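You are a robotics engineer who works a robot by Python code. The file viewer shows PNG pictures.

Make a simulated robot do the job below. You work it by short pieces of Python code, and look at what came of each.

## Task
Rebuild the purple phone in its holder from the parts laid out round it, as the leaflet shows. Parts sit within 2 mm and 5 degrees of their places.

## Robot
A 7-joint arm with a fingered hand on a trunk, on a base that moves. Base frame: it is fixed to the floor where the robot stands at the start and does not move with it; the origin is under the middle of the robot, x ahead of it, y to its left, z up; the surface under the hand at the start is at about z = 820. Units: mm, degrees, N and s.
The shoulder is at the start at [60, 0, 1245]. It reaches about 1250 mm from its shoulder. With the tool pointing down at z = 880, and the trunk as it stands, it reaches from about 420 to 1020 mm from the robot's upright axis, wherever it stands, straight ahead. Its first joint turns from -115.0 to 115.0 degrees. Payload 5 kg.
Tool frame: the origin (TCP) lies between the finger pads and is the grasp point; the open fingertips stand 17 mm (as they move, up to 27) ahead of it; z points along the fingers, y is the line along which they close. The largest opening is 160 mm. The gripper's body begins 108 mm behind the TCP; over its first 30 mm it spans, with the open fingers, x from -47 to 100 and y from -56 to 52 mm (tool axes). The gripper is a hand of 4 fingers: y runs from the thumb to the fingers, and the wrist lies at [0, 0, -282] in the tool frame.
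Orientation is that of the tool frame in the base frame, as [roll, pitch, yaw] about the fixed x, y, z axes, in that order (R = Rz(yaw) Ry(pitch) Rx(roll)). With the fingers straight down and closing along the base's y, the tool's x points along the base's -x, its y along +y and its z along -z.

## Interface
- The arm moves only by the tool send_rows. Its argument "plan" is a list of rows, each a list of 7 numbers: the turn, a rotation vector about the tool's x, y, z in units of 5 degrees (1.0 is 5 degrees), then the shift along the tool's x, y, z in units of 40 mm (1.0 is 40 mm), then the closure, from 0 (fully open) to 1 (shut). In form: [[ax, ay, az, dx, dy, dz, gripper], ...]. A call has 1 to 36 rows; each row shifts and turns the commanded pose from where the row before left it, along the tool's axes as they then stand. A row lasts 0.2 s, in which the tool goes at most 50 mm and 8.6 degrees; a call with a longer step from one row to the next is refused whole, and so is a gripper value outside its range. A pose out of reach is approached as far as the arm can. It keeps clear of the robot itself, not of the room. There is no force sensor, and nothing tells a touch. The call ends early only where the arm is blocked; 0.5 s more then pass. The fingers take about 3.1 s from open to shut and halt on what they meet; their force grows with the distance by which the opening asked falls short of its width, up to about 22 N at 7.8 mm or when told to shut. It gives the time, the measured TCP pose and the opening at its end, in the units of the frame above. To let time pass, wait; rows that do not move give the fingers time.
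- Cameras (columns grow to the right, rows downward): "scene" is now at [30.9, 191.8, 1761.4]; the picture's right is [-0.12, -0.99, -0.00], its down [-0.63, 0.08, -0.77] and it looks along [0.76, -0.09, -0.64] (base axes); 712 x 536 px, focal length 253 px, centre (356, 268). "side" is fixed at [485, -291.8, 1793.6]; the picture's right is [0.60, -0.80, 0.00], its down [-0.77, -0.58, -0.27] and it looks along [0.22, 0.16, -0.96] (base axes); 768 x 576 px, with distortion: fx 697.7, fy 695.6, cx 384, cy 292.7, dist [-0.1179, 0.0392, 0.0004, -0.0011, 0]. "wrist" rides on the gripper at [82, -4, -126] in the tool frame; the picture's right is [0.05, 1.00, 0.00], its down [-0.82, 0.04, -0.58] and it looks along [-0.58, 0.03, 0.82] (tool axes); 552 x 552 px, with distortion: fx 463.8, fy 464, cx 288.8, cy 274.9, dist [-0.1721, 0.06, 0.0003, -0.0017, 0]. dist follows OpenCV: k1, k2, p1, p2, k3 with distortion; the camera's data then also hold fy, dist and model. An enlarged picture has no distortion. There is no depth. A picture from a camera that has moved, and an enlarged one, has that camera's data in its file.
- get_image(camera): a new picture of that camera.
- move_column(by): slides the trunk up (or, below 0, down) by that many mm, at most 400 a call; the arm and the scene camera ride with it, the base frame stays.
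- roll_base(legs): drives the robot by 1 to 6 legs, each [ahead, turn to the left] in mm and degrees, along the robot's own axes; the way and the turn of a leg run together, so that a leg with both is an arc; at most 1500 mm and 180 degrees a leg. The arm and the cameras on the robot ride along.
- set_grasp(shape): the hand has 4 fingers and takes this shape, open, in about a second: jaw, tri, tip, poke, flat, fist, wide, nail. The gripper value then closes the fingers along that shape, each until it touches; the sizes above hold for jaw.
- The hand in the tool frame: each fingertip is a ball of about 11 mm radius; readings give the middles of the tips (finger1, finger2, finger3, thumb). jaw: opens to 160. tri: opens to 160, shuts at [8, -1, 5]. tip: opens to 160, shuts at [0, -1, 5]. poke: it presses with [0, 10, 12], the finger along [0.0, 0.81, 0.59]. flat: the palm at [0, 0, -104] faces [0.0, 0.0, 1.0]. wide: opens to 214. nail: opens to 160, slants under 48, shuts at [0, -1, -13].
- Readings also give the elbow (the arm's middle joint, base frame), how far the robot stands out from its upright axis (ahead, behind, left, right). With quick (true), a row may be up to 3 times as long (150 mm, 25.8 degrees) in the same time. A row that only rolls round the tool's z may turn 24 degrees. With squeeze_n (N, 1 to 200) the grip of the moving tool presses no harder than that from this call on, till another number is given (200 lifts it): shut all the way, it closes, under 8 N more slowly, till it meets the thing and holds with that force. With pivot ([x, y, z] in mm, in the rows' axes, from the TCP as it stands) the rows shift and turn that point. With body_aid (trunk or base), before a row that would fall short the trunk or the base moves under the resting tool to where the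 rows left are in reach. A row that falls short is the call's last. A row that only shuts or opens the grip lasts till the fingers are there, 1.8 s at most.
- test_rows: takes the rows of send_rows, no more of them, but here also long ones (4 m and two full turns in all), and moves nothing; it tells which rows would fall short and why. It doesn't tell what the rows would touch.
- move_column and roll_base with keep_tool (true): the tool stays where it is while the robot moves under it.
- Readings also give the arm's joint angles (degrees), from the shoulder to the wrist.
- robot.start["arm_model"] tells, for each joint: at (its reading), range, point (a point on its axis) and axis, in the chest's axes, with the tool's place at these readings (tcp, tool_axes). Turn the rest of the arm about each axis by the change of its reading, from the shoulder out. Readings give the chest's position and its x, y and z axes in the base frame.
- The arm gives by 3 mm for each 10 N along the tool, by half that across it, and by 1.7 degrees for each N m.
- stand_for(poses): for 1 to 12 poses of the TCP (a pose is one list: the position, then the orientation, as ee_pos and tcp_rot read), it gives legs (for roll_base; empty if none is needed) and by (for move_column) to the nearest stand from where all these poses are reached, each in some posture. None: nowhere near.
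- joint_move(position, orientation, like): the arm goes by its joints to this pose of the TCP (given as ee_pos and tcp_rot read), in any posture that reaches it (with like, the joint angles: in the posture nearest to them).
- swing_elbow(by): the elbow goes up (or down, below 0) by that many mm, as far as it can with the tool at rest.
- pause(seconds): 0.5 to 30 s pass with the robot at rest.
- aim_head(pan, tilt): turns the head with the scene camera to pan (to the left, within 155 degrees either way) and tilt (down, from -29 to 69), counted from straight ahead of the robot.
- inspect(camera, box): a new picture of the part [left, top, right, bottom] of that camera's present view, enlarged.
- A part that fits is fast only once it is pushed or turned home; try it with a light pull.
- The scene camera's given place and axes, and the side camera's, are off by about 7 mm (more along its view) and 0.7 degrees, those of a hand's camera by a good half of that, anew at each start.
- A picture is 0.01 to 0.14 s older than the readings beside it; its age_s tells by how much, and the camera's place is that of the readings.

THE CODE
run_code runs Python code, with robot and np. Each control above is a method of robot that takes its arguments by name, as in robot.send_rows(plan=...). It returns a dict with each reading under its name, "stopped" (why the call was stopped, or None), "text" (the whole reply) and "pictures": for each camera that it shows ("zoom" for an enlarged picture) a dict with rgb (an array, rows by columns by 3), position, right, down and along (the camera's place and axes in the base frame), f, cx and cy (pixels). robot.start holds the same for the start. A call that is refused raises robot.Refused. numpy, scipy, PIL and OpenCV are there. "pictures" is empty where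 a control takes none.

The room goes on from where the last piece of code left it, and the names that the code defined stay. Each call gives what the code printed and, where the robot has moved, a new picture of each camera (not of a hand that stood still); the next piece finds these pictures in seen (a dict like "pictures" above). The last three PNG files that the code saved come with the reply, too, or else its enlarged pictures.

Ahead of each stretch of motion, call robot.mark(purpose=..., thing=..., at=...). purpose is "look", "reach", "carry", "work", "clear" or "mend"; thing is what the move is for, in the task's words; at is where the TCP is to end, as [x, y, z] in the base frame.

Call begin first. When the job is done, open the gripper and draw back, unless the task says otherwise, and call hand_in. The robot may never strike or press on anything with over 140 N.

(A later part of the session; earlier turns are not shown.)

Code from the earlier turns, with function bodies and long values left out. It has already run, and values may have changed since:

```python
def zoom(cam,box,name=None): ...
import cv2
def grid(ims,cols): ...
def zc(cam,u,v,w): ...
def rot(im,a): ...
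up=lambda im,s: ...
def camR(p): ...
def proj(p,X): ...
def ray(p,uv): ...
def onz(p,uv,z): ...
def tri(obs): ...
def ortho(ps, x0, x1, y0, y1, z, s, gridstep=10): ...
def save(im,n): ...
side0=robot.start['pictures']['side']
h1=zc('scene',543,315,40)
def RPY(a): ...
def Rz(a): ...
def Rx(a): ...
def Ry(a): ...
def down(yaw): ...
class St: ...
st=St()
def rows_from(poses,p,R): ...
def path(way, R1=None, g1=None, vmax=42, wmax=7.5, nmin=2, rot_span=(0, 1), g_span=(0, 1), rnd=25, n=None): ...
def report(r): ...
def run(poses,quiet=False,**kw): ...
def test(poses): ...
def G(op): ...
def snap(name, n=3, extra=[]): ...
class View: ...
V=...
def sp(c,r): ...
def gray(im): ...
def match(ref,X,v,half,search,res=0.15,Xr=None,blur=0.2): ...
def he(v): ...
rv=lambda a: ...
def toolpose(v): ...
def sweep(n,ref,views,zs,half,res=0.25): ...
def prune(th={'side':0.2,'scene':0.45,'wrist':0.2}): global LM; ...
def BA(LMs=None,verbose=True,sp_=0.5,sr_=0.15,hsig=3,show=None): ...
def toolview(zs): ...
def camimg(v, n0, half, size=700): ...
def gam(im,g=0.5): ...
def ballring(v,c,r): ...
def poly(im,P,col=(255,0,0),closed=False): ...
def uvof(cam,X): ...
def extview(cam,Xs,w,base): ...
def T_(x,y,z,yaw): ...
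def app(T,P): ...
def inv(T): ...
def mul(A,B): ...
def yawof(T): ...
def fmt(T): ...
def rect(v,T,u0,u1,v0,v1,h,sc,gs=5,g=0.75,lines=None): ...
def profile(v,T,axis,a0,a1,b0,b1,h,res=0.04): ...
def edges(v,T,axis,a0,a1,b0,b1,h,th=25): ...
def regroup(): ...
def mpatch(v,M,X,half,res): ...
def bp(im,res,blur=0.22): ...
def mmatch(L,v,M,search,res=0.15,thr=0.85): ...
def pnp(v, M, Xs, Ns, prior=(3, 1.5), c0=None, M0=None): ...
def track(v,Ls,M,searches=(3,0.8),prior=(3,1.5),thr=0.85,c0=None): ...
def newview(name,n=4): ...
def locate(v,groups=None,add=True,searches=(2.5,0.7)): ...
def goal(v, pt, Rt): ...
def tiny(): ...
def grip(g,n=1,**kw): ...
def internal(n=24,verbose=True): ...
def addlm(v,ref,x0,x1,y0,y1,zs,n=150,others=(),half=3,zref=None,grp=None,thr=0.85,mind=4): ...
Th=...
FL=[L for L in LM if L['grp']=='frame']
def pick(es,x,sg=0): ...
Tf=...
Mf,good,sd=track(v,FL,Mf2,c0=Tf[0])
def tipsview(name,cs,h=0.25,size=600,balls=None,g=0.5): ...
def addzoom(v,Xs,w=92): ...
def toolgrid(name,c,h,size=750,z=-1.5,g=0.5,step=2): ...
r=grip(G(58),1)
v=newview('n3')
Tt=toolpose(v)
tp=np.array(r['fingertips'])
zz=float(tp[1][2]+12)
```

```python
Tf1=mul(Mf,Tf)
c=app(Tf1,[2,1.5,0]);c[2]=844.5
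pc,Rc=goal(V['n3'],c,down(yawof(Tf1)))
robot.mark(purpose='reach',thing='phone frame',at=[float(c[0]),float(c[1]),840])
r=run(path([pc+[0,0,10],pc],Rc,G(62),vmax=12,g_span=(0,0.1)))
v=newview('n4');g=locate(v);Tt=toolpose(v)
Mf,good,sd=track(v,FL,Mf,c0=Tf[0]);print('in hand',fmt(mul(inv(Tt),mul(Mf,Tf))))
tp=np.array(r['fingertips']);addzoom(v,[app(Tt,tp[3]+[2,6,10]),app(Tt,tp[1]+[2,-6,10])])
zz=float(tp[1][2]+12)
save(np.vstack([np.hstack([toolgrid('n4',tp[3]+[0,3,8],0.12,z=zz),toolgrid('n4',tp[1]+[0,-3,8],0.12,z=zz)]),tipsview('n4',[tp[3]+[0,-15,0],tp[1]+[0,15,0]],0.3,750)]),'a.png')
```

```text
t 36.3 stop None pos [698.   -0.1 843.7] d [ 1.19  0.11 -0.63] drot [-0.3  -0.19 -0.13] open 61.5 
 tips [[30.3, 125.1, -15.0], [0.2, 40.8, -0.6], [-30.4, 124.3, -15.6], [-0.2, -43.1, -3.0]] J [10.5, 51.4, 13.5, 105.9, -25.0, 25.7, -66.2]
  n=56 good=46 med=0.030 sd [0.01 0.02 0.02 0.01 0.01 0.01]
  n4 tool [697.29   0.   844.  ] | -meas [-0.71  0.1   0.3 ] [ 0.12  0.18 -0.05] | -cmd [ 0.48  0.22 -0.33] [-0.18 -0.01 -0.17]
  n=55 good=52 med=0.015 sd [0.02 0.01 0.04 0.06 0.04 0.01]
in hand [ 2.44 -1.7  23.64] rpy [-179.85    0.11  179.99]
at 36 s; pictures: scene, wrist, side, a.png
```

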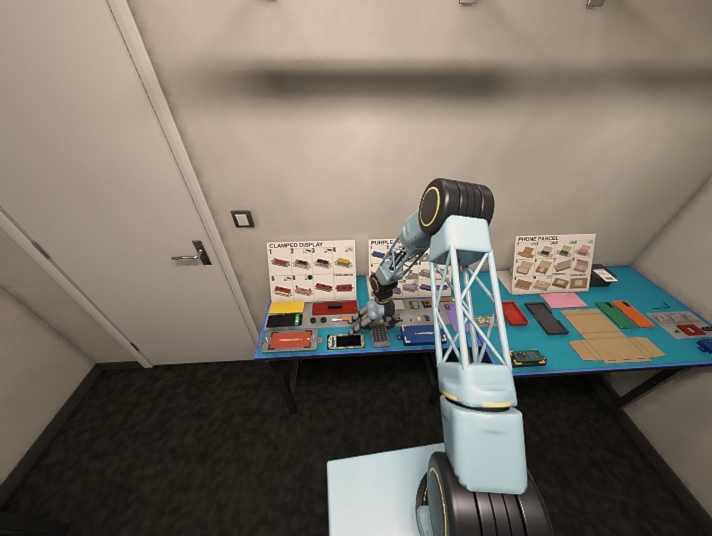

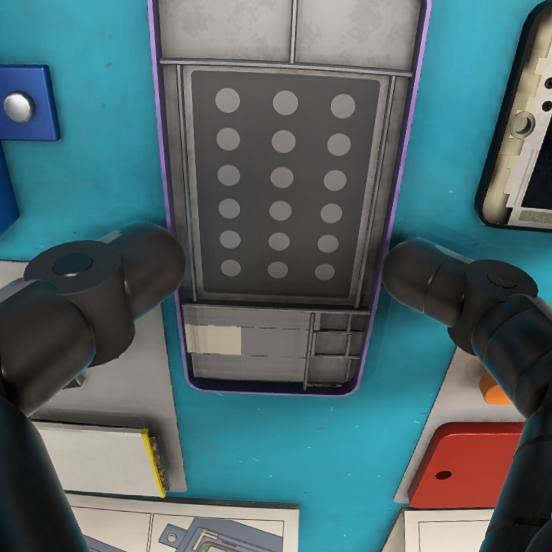

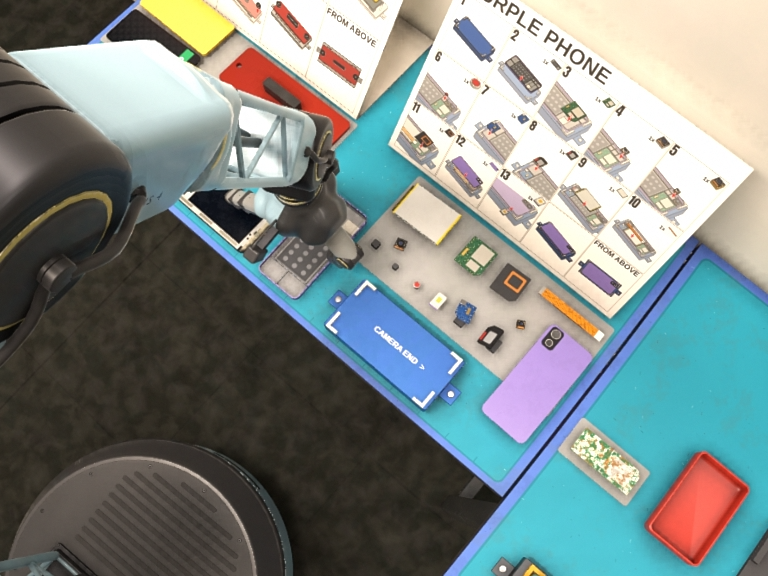

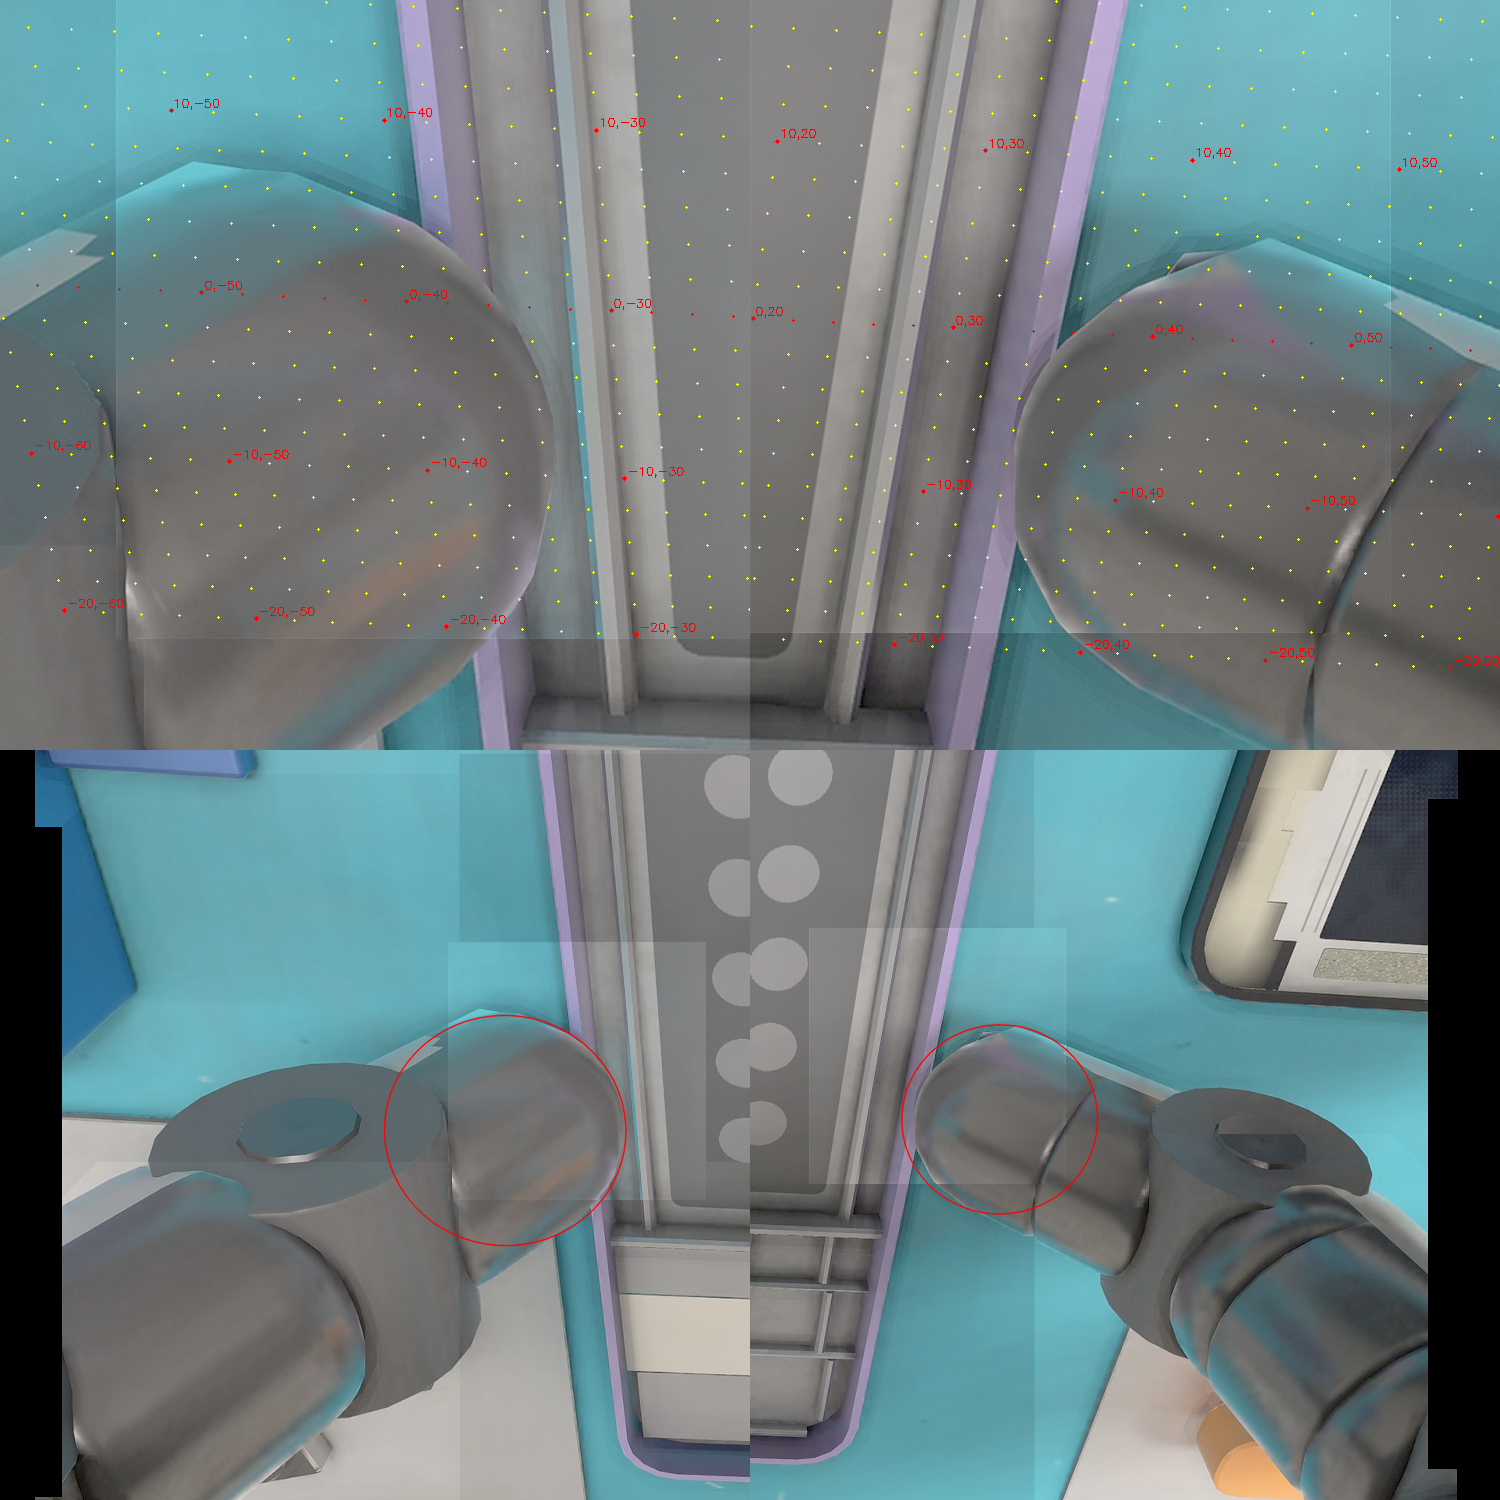

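```python
def nailshow(name,zoff=12,h=0.12,add=True):
    v=V[name];Tt=toolpose(v);tp=np.array(v.info['tips'])
    if add: addzoom(v,[app(Tt,tp[3]+[2,6,10]),app(Tt,tp[1]+[2,-6,10])])
    zz=float(round(tp[1][2]+zoff));print('grid z',zz)
    return np.hstack([toolgrid(name,tp[3]+[0,4,9],h,z=zz),toolgrid(name,tp[1]+[0,-4,9],h,z=zz)])
p0=st.p+[0,-0.5,0];g1=G(58.5)
r=run([(p0,st.R,g1),(p0+[0,0,-1.5],st.R,g1),(p0+[0,0,-3.5],st.R,g1),(p0+[0,0,-4.5],st.R,g1)])
v=newview('n5');g=locate(v);Tt=toolpose(v)
Mf,good,sd=track(v,FL,Mf,c0=Tf[0]);print('in hand',fmt(mul(inv(Tt),mul(Mf,Tf))))
save(nailshow('n5'),'a.png')
```

```text
t 37.4 stop None pos [696.7   0.9 838.3] d [-0.11  1.61 -1.53] drot [-0.2  -0.2  -0.13] open 57.8 
 tips [[29.8, 124.2, -15.9], [-0.2, 40.1, -4.0], [-29.7, 124.7, -15.0], [0.5, -41.6, -5.8]] J [10.4, 51.9, 13.3, 105.7, -25.2, 25.3, -66.1]
  n=58 good=45 med=0.038 sd [0.01 0.02 0.02 0.01 0.01 0.01]
  n5 tool [697.14  -0.34 839.03] | -meas [ 0.44 -1.24  0.73] [ 0.05  0.14 -0.03] | -cmd [ 0.33  0.37 -0.8 ] [-0.16 -0.05 -0.16]
  n=55 good=52 med=0.011 sd [0.02 0.01 0.04 0.06 0.04 0.01]
in hand [ 2.33 -1.37 18.65] rpy [-179.87    0.08  180.  ]
grid z 8.0
at 37 s; pictures: scene, wrist, side, a.png
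```

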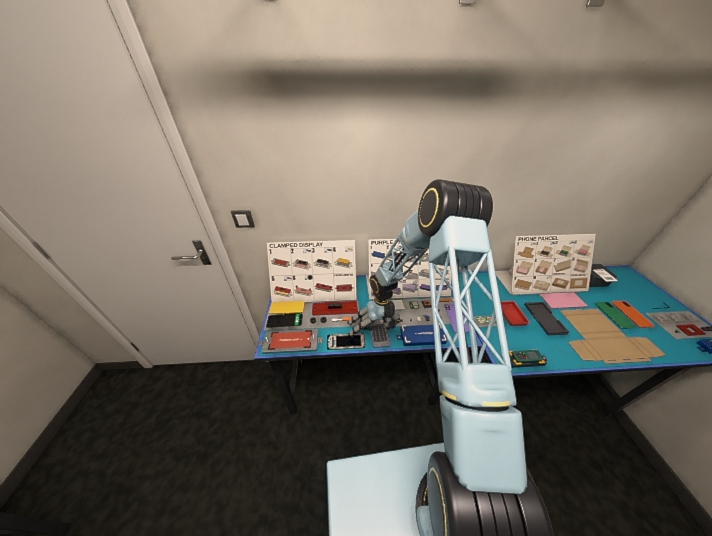

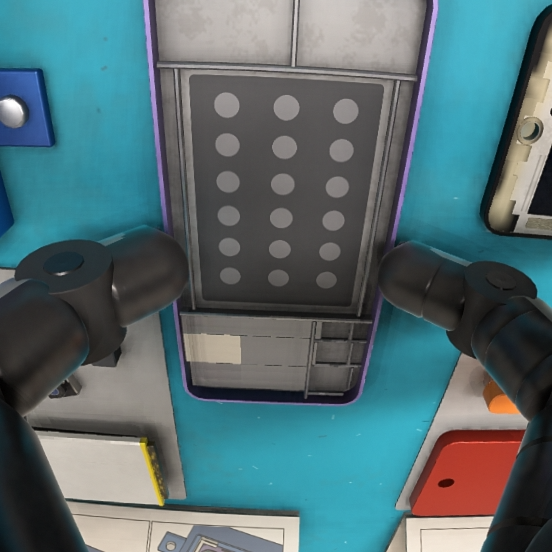

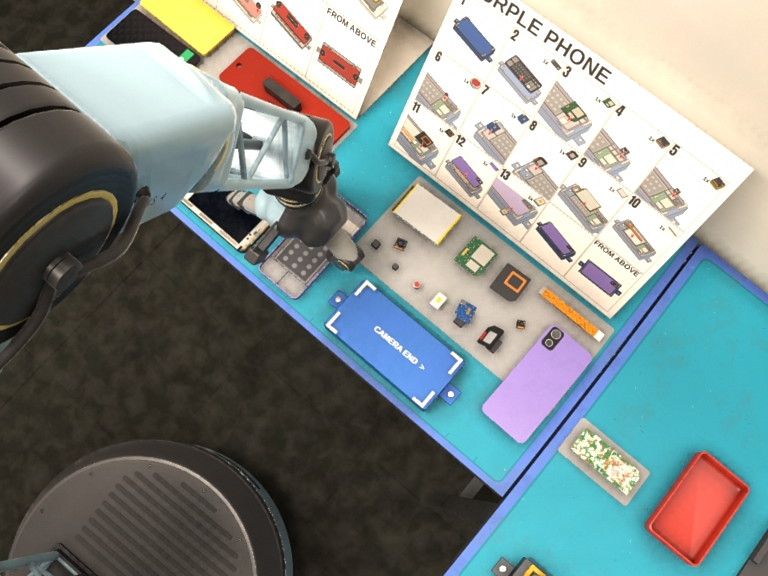

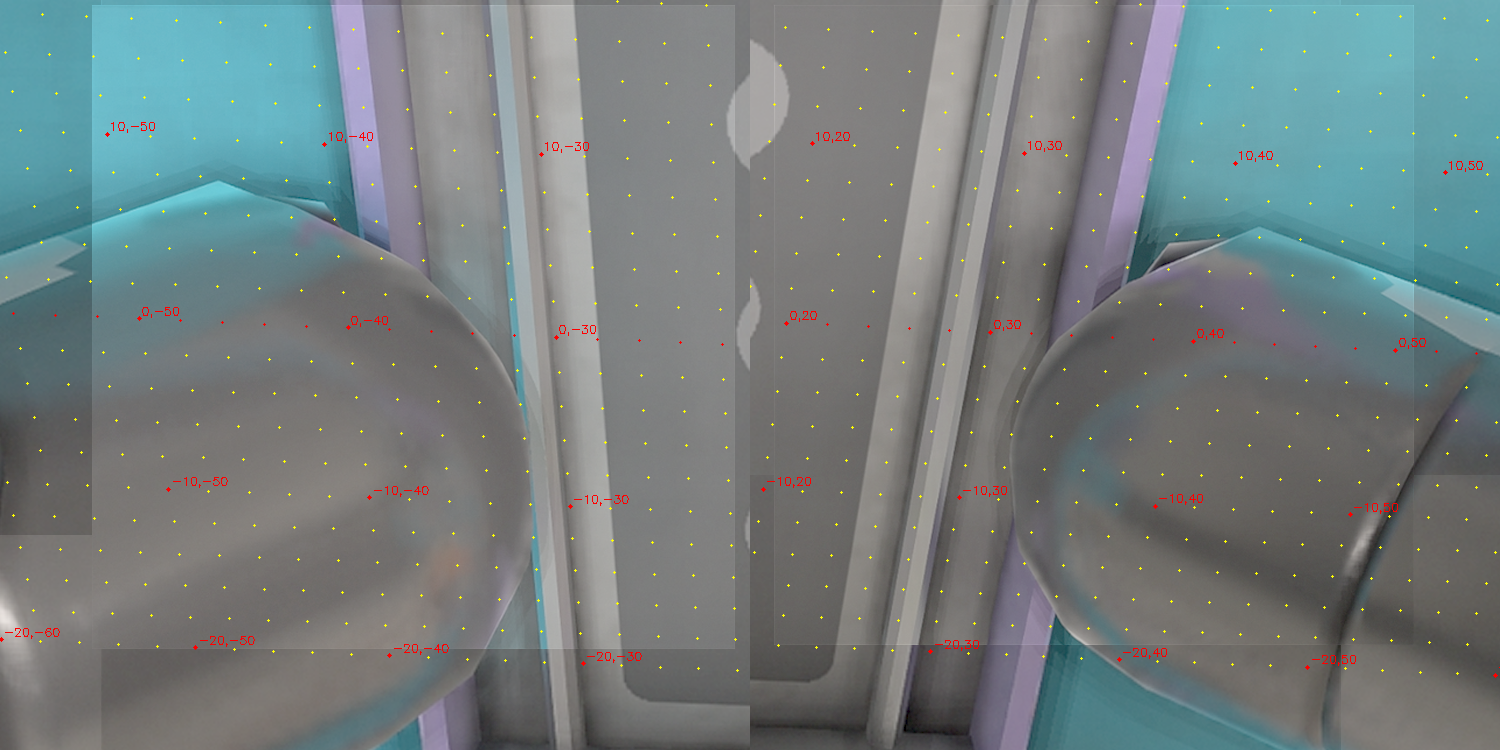

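```python
r=run(path([st.p+[0,0,-4.2]],n=3))
v=newview('n6');g=locate(v);Tt=toolpose(v)
Mf,good,sd=track(v,FL,Mf,c0=Tf[0]);print('in hand',fmt(mul(inv(Tt),mul(Mf,Tf))))
save(nailshow('n6'),'a.png')
```

```text
t 38.3 stop None pos [697.7  -0.7 836.2] d [0.89 0.01 0.57] drot [-0.3  -0.19 -0.13] open 57.8 
 tips [[29.8, 124.2, -15.9], [-0.2, 40.1, -4.0], [-29.7, 124.7, -15.0], [0.5, -41.6, -5.8]] J [10.3, 52.1, 13.2, 105.7, -25.3, 25.0, -66.1]
  n=58 good=48 med=0.041 sd [0.01 0.02 0.02 0.01 0.01 0.01]
  n6 tool [696.81  -1.   836.15] | -meas [-0.89 -0.3  -0.05] [ 0.13  0.1  -0.04] | -cmd [-0.   -0.29  0.52] [-0.17 -0.09 -0.17]
  n=56 good=51 med=0.019 sd [0.02 0.01 0.04 0.06 0.04 0.01]
in hand [ 2.1  -1.16 15.8 ] rpy [-179.87    0.06  179.92]
grid z 8.0
at 38 s; pictures: scene, wrist, side, a.png
```

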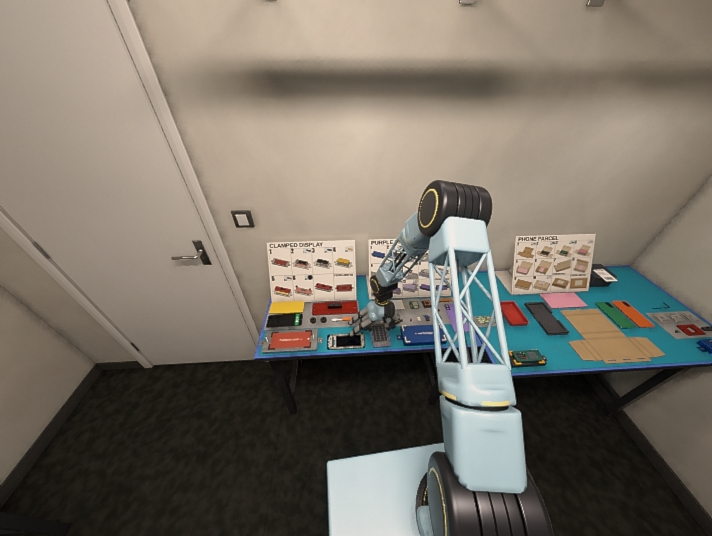

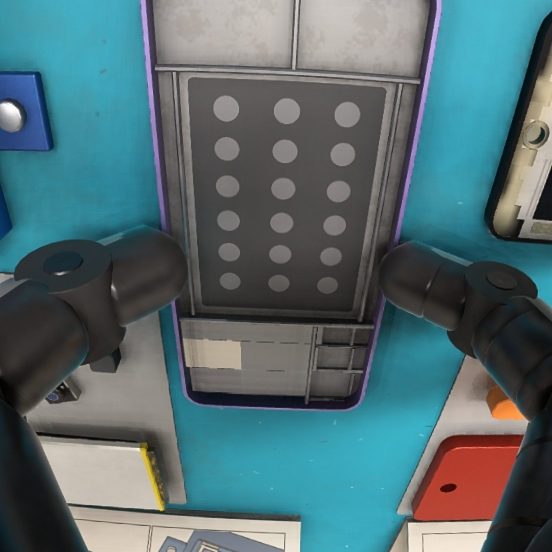

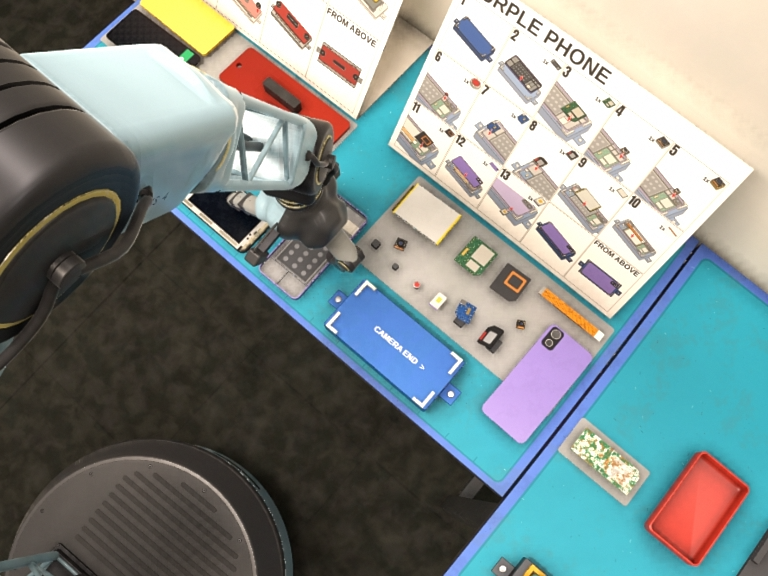

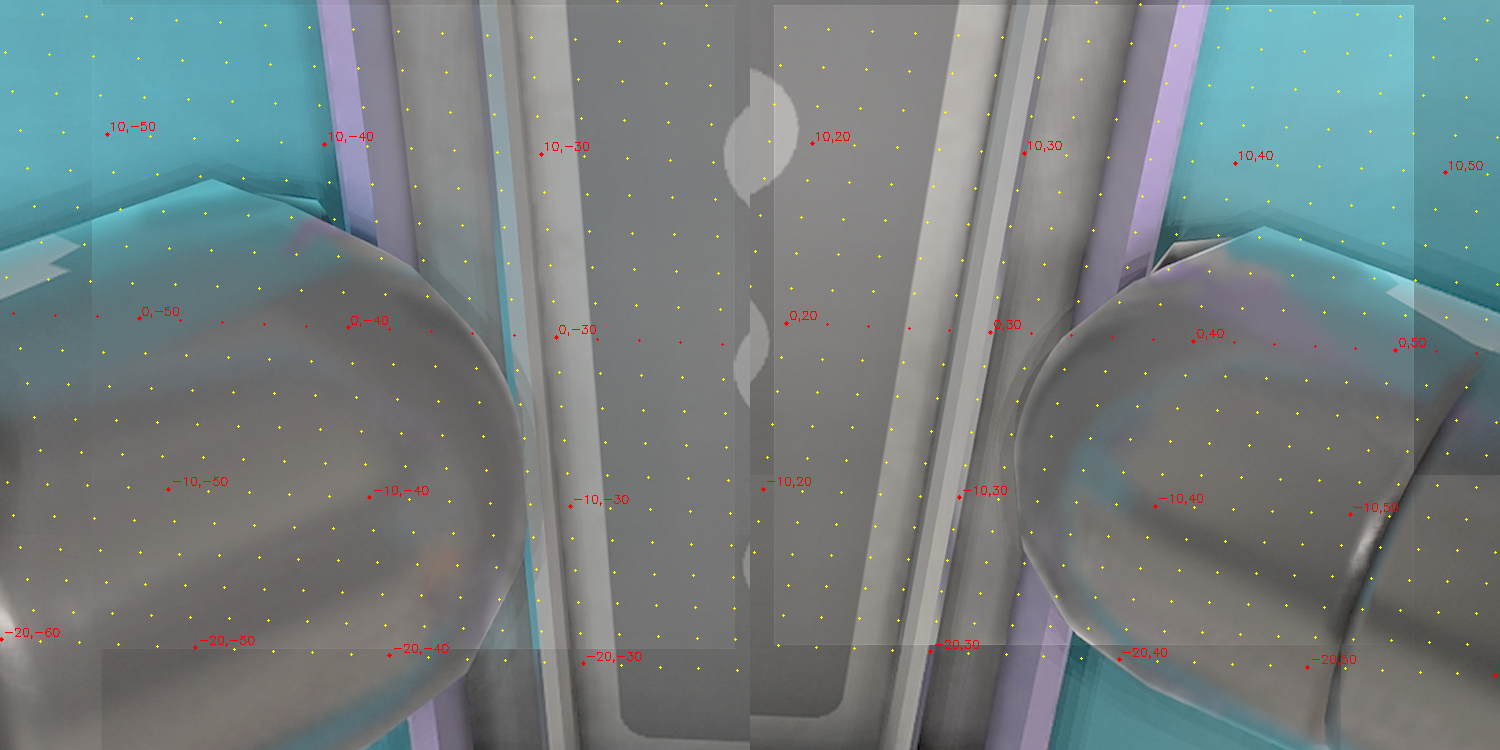

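```python
r=grip(1.0,1,squeeze_n=8)
v=newview('n7');g=locate(v);Tt=toolpose(v)
Mf,good,sd=track(v,FL,Mf,c0=Tf[0]);print('in hand',fmt(mul(inv(Tt),mul(Mf,Tf))), fmt(mul(Mf,Tf)))
a=nailshow('n7')
robot.mark(purpose='carry',thing='phone frame',at=[644,-186,862])
r=run(path([st.p+[0,0,6]],n=2))
v=newview('n8');g=locate(v);Tt=toolpose(v)
Mf2,good,sd=track(v,FL,(Mf[0]+[0,0,3],Mf[1]),c0=Tf[0],searches=(4,2,0.8),prior=(5,5));print('in hand',fmt(mul(inv(Tt),mul(Mf2,Tf))), fmt(mul(Mf2,Tf)))
save(np.vstack([a,nailshow('n8')]),'a.png')
```

```text
t 39.0 stop None pos [697.8  -0.5 835.9] d [0.99 0.21 0.27] drot [-0.2  -0.2  -0.13] open 57.1 
 tips [[30.0, 122.4, -13.0], [0.0, 40.8, -2.8], [-29.7, 122.6, -13.4], [0.4, -40.7, -7.6]] J [10.3, 52.1, 13.2, 105.7, -25.3, 25.0, -66.1]
  n=58 good=47 med=0.034 sd [0.01 0.02 0.02 0.01 0.01 0.01]
  n7 tool [696.85  -1.03 835.76] | -meas [-0.95 -0.53 -0.14] [ 0.04  0.11 -0.03] | -cmd [ 0.04 -0.31  0.13] [-0.16 -0.09 -0.16]
  n=55 good=51 med=0.014 sd [0.02 0.01 0.04 0.06 0.04 0.01]
in hand [ 2.08  0.12 14.2 ] rpy [178.31   0.03 179.94] [694.78  -0.81 821.56] rpy [-1.75 -0.02 -2.87]
grid z 9.0
t 39.9 stop None pos [696.9  -1.3 841.1] d [ 0.09 -0.59 -0.53] drot [-0.3  -0.19 -0.13] open 57.9 
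 tips [[29.7, 101.0, 1.9], [0.0, 38.4, -3.6], [-29.5, 100.8, 1.4], [-0.5, -40.6, -7.5]] J [10.5, 51.5, 13.4, 105.9, -25.1, 25.5, -66.2]
  n=57 good=47 med=0.043 sd [0.01 0.02 0.02 0.01 0.01 0.01]
  n8 tool [697.1   -0.92 842.19] | -meas [0.2  0.38 1.09] [ 0.13  0.1  -0.03] | -cmd [ 0.29 -0.21  0.56] [-0.18 -0.09 -0.16]
  n=56 good=51 med=0.015 sd [0.02 0.01 0.04 0.06 0.03 0.01]
in hand [ 2.07 -1.53 15.46] rpy [179.91  -0.05 179.92] [694.95  -2.37 826.74] rpy [-0.17  0.06 -2.85]
grid z 8.0
at 40 s; pictures: scene, wrist, side, a.png
```

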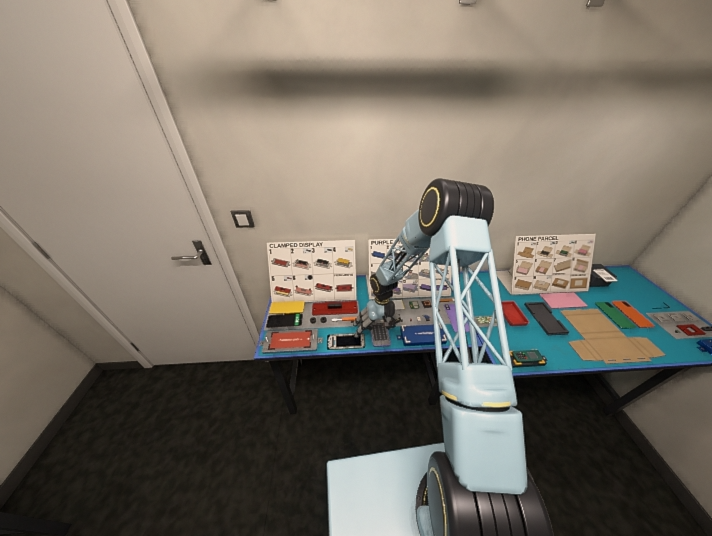

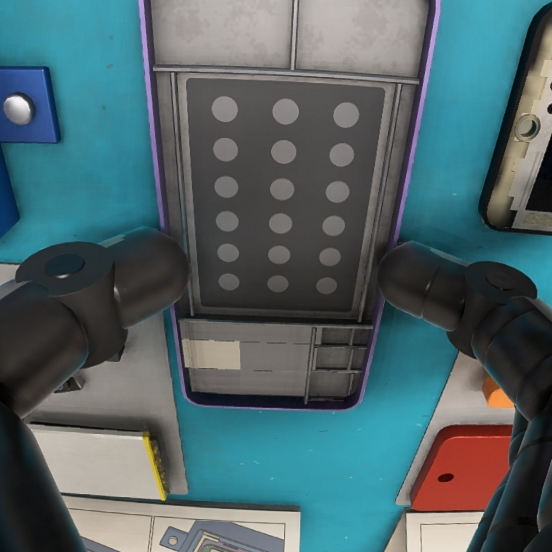

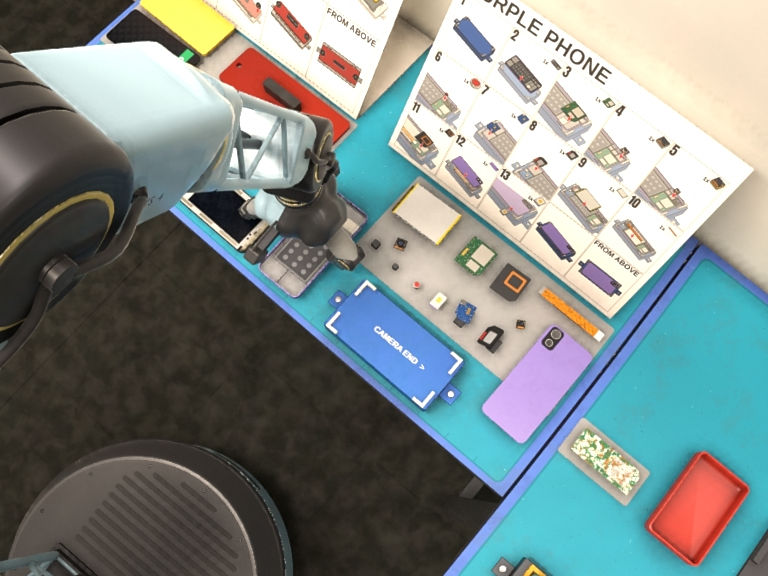

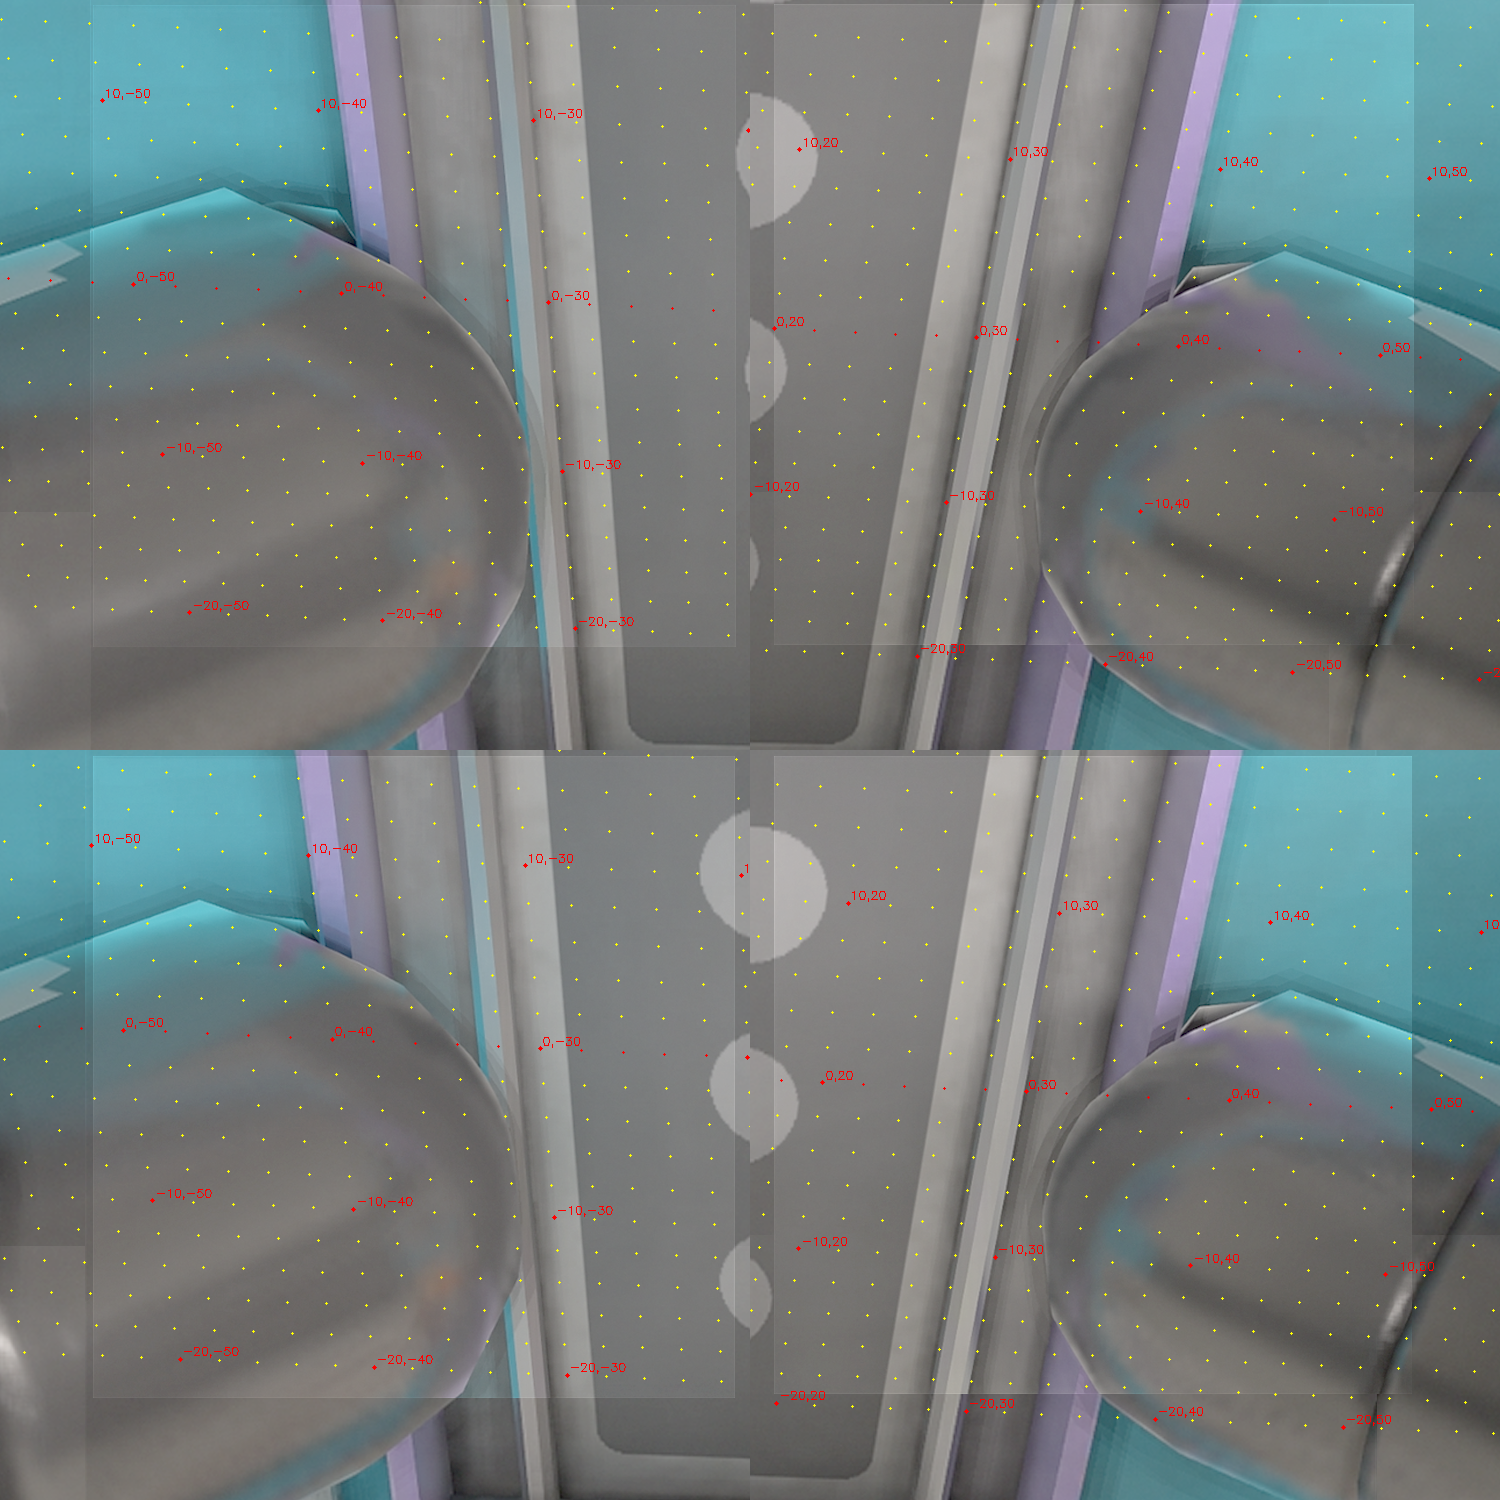

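```python
Hf=mul(inv(toolpose(V['n8'])),mul(Mf2,Tf))
Tt=mul(mul(Th,T_(0,0,9,0)),inv(Hf));print(fmt(Tt))
p0=st.p.copy()
pp=path([p0+[0,0,45],Tt[0]+[0,0,16],Tt[0]],Tt[1],vmax=22,wmax=8.3,rot_span=(0.22,0.9),rnd=22)
r=run(pp)
v=newview('n9');g=locate(v,searches=(4,2,0.7));Tt=toolpose(v)
Mf,good,sd=track(v,FL,mul(mul(Tt,Hf),inv(Tf)),c0=Th[0],searches=(3,0.8),prior=(5,5));Hf=mul(inv(Tt),mul(Mf,Tf));print('in hand',fmt(Hf),'\nin holder',fmt(mul(inv(Th),mul(Mf,Tf))))
tiny()
```

```text
[ 644.71 -187.96  870.81] rpy [179.91   0.05  86.07]
t 45.2 stop None pos [ 645.5 -189.   870.8] d [ 0.79 -1.04 -0.01] drot [-0.15 -0.   -0.17] open 58.0 
 tips [[30.3, 95.8, 4.5], [0.0, 38.4, -3.6], [-29.9, 94.3, 4.6], [-0.5, -40.6, -7.5]] J [15.2, 46.6, -3.2, 110.1, 5.6, 23.4, -18.5]
  n=25 good=14 med=0.111 sd [0.06 0.03 0.09 0.03 0.02 0.02]
  n9 tool [ 644.71 -187.49  870.08] | -meas [-0.79  1.51 -0.72] [0.22 0.11 0.12] | -cmd [ 0.    0.46 -0.73] [ 0.07  0.11 -0.05]
  n=56 good=52 med=0.019 sd [0.01 0.02 0.04 0.04 0.06 0.01]
in hand [ 2.08 -1.46 15.45] rpy [179.88  -0.08 179.92] 
in holder [-0.49  0.01  8.28] rpy [-0.15  0.1  -0.04]
at 45 s; pictures: scene, wrist, side, t.png
```

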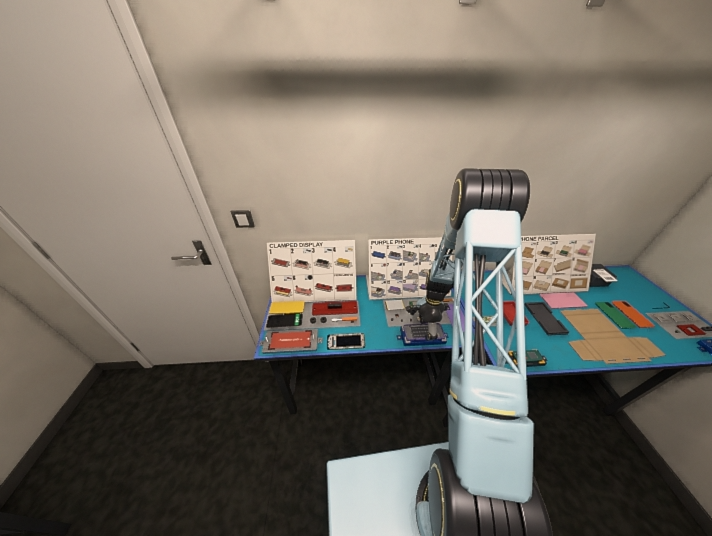

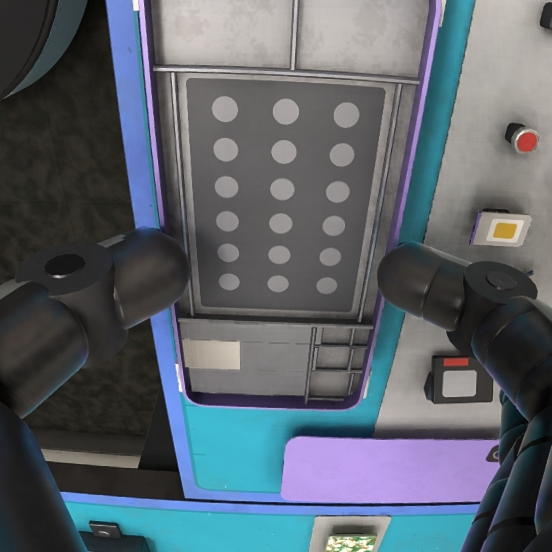

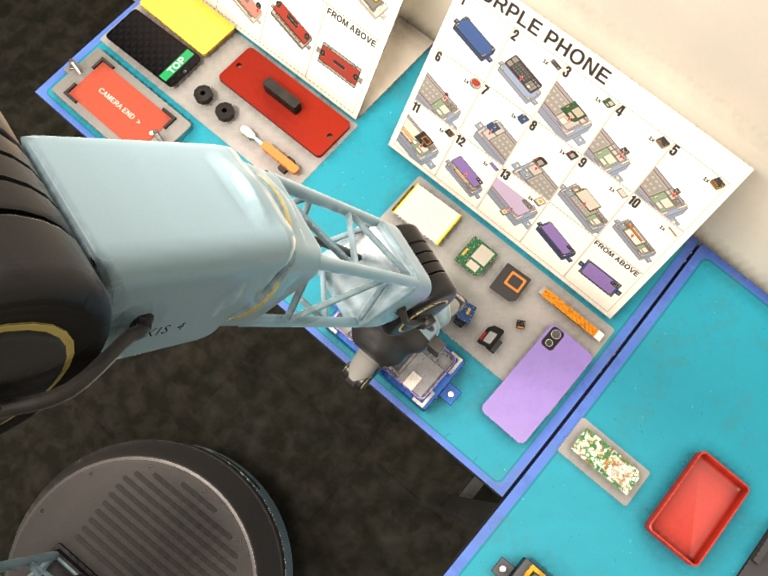

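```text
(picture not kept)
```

```python
def sideview(Xs,w=100):
    zs=[zc('side',*proj(side0,X),w) for X in Xs];v=View('s',zs,'side');v.C=V['side'].C.copy();v.R=V['side'].R.copy();return v
def rrect(a,b,r,h,c=(0,0),n=6):
    P=[]
    for sx,sy,a0 in ((1,1,0),(-1,1,90),(-1,-1,180),(1,-1,270)):
        for t in np.radians(np.linspace(a0,a0+90,n)): P.append([c[0]+sx*(a-r)+r*np.cos(t),c[1]+sy*(b-r)+r*np.sin(t),h])
    return np.array(P+P[:1])
def brackets():
    out=[]
    for su in (1,-1):
        for sv in (1,-1):
            out.append(app(Th,np.array([[68.5,38.43],[82.4,38.43],[82.4,16.3],[87,16.3],[87,42.95],[68.5,42.95],[68.5,38.43]])@np.array([[su,0,0],[0,sv,0]])+[0,0,4.7]))
    return out
Tn=mul(Mf,Tf);s=sideview([app(Th,[70,0,10]),app(Th,[-75,-30,10])])
ln=[(b,(255,0,0)) for b in brackets()]+[(app(Tn,rrect(80.45,36.47,7.6,9.4)),(0,255,0))]
save(np.hstack([rect(s,Th,40,100,-50,50,10,10,lines=ln),rect(V['n9'],Th,40,100,-50,50,10,10,lines=ln)]),'a.png')
save(rect(V['n9'],Th,-90,-30,-50,50,10,10,lines=ln),'b.png')
print('side',edges(s,Tn,'u',76,86,-20,-5,9.4,100),edges(s,Tn,'v',-42,-33,60,70,9.4,100),edges(s,Tn,'v',33,42,62,70,9.4,100))
```

```text
side [(76.97, -292), (80.47, 236), (82.11, -144)] [(-39.1, 106), (-38.02, 112), (-36.45, -308), (-35.5, 281)] [(36.38, 210), (37.81, -158)]
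at 45 s; pictures: a.png, b.png
```

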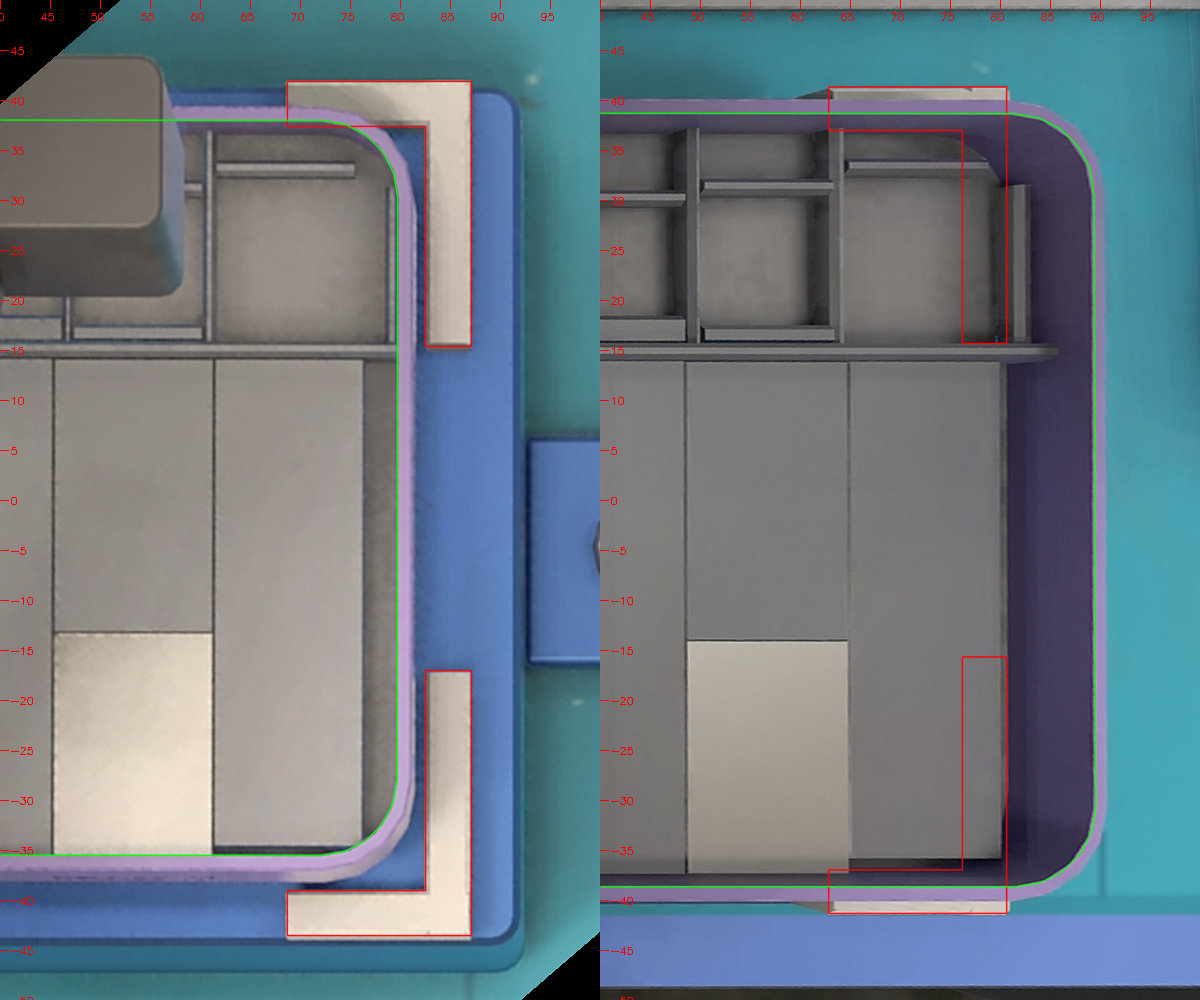

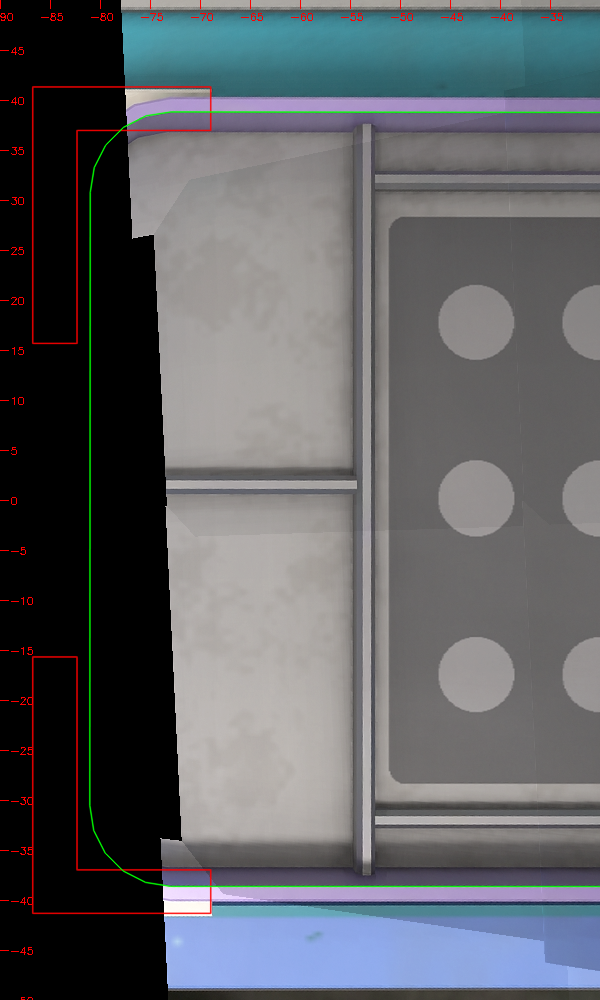

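```python
def place_cmd(v,H,T):
    Tt=mul(T,inv(H));return goal(v,Tt[0],Tt[1])
pc,Rc=place_cmd(V['n9'],Hf,mul(Th,T_(0,0,3.2,0)))
r=run([(np.r_[pc[:2],st.p[2]-1.5],Rc,1),(np.r_[pc[:2],st.p[2]-3.5],Rc,1),(pc,Rc,1)])
v=newview('n10');g=locate(v);Tt=toolpose(v)
Mf,good,sd=track(v,FL,mul(mul(Tt,Hf),inv(Tf)),c0=Th[0],searches=(3,0.8),prior=(5,5));Hf=mul(inv(Tt),mul(Mf,Tf));print('in hand',fmt(Hf),'\nin holder',fmt(mul(inv(Th),mul(Mf,Tf))))
tiny()
```

```text
t 46.2 stop None pos [ 644.4 -188.4  864.3] d [-0.23  0.01 -1.44] drot [-0.04  0.14 -0.21] open 58.0 
 tips [[30.3, 95.8, 4.5], [0.0, 38.4, -3.6], [-29.9, 94.3, 4.6], [-0.5, -40.6, -7.5]] J [15.4, 47.0, -3.1, 110.1, 5.6, 23.0, -18.6]
  n=23 good=12 med=0.130 sd [0.07 0.03 0.09 0.03 0.02 0.02]
  n10 tool [ 644.26 -188.75  865.48] | -meas [-0.14 -0.35  1.18] [0.15 0.14 0.09] | -cmd [-0.37 -0.34 -0.26] [ 0.11  0.28 -0.12]
  n=55 good=51 med=0.016 sd [0.01 0.02 0.04 0.04 0.06 0.01]
in hand [ 2.08 -1.46 15.45] rpy [179.82  -0.12 179.92] 
in holder [ 0.81 -0.36  3.68] rpy [-0.23  0.06 -0.07]
at 46 s; pictures: scene, wrist, side, t.png
```

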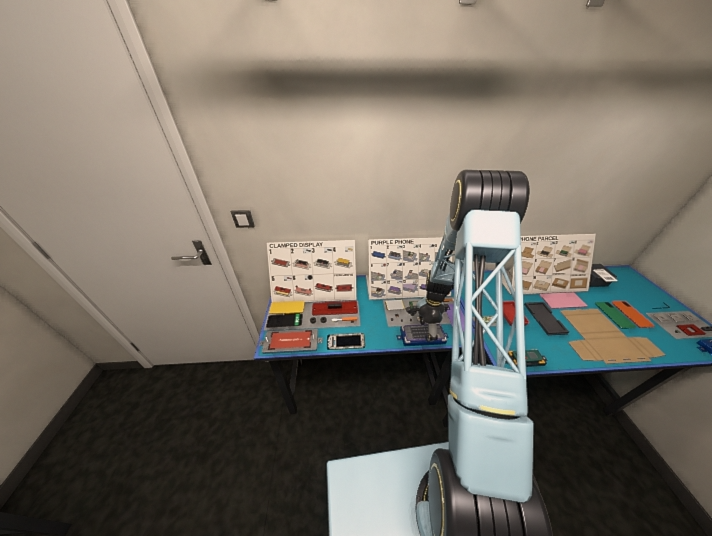

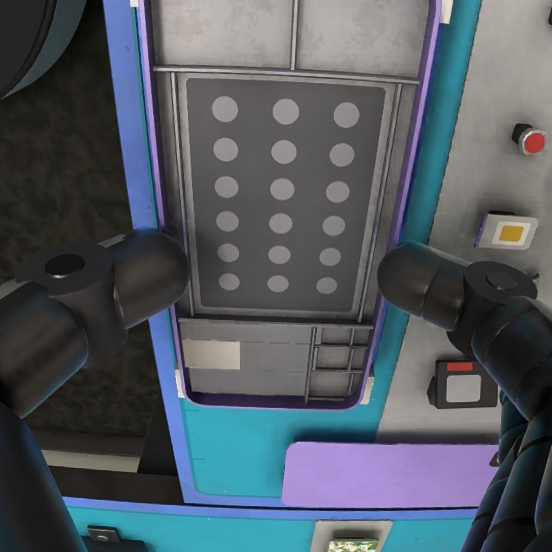

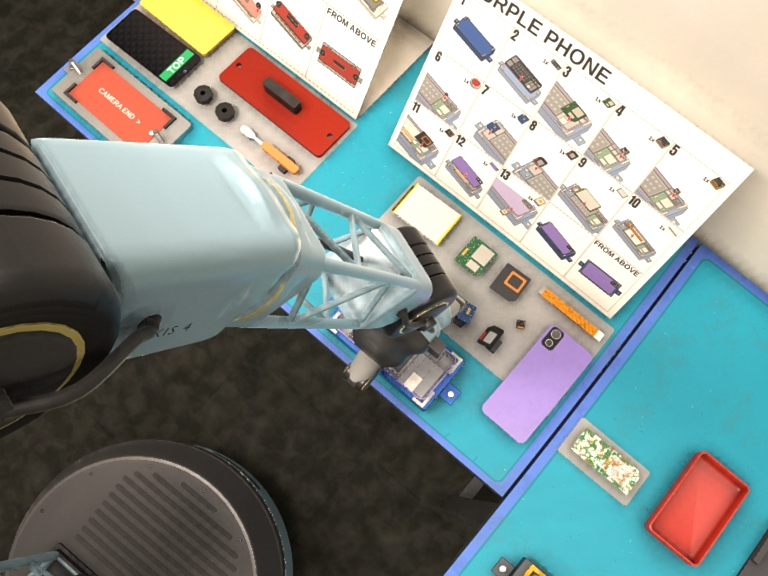

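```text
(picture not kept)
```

```python
d=Th[1]@np.array([-0.35,0.2,0])
r=run([(st.p+d+[0,0,-2],st.R,1),(st.p+d+[0,0,-4.2],st.R,1),(st.p+d+[0,0,-6],st.R,1)])
v=newview('n11');g=locate(v);Tt=toolpose(v)
Mf,good,sd=track(v,FL,mul(mul(Tt,Hf),inv(Tf)),c0=Th[0],searches=(3,0.8),prior=(5,5));Hf=mul(inv(Tt),mul(Mf,Tf));print('in hand',fmt(Hf),'\nin holder',fmt(mul(inv(Th),mul(Mf,Tf))))
tiny()
```

```text
t 47.0 stop None pos [ 644.4 -187.8  861.4] d [-0.45  0.28  1.66] drot [-0.05  0.04 -0.21] open 58.0 
 tips [[30.3, 95.8, 4.5], [0.0, 38.4, -3.6], [-29.9, 94.3, 4.6], [-0.5, -42.3, -6.4]] J [15.4, 47.5, -3.1, 110.0, 5.6, 22.6, -18.6]
  n=23 good=10 med=0.187 sd [0.03 0.03 0.05 0.02 0.02 0.01]
  n11 tool [ 644.54 -188.31  861.57] | -meas [ 0.14 -0.51  0.17] [0.15 0.14 0.11] | -cmd [-0.32 -0.24  1.83] [ 0.09  0.19 -0.1 ]
  n=53 good=52 med=0.018 sd [0.01 0.02 0.04 0.04 0.06 0.01]
in hand [ 2.08 -1.53 15.17] rpy [179.96  -0.04 179.91] 
in holder [ 0.36 -0.16  0.05] rpy [ 0.   -0.02 -0.05]
at 47 s; pictures: scene, wrist, side, t.png
```

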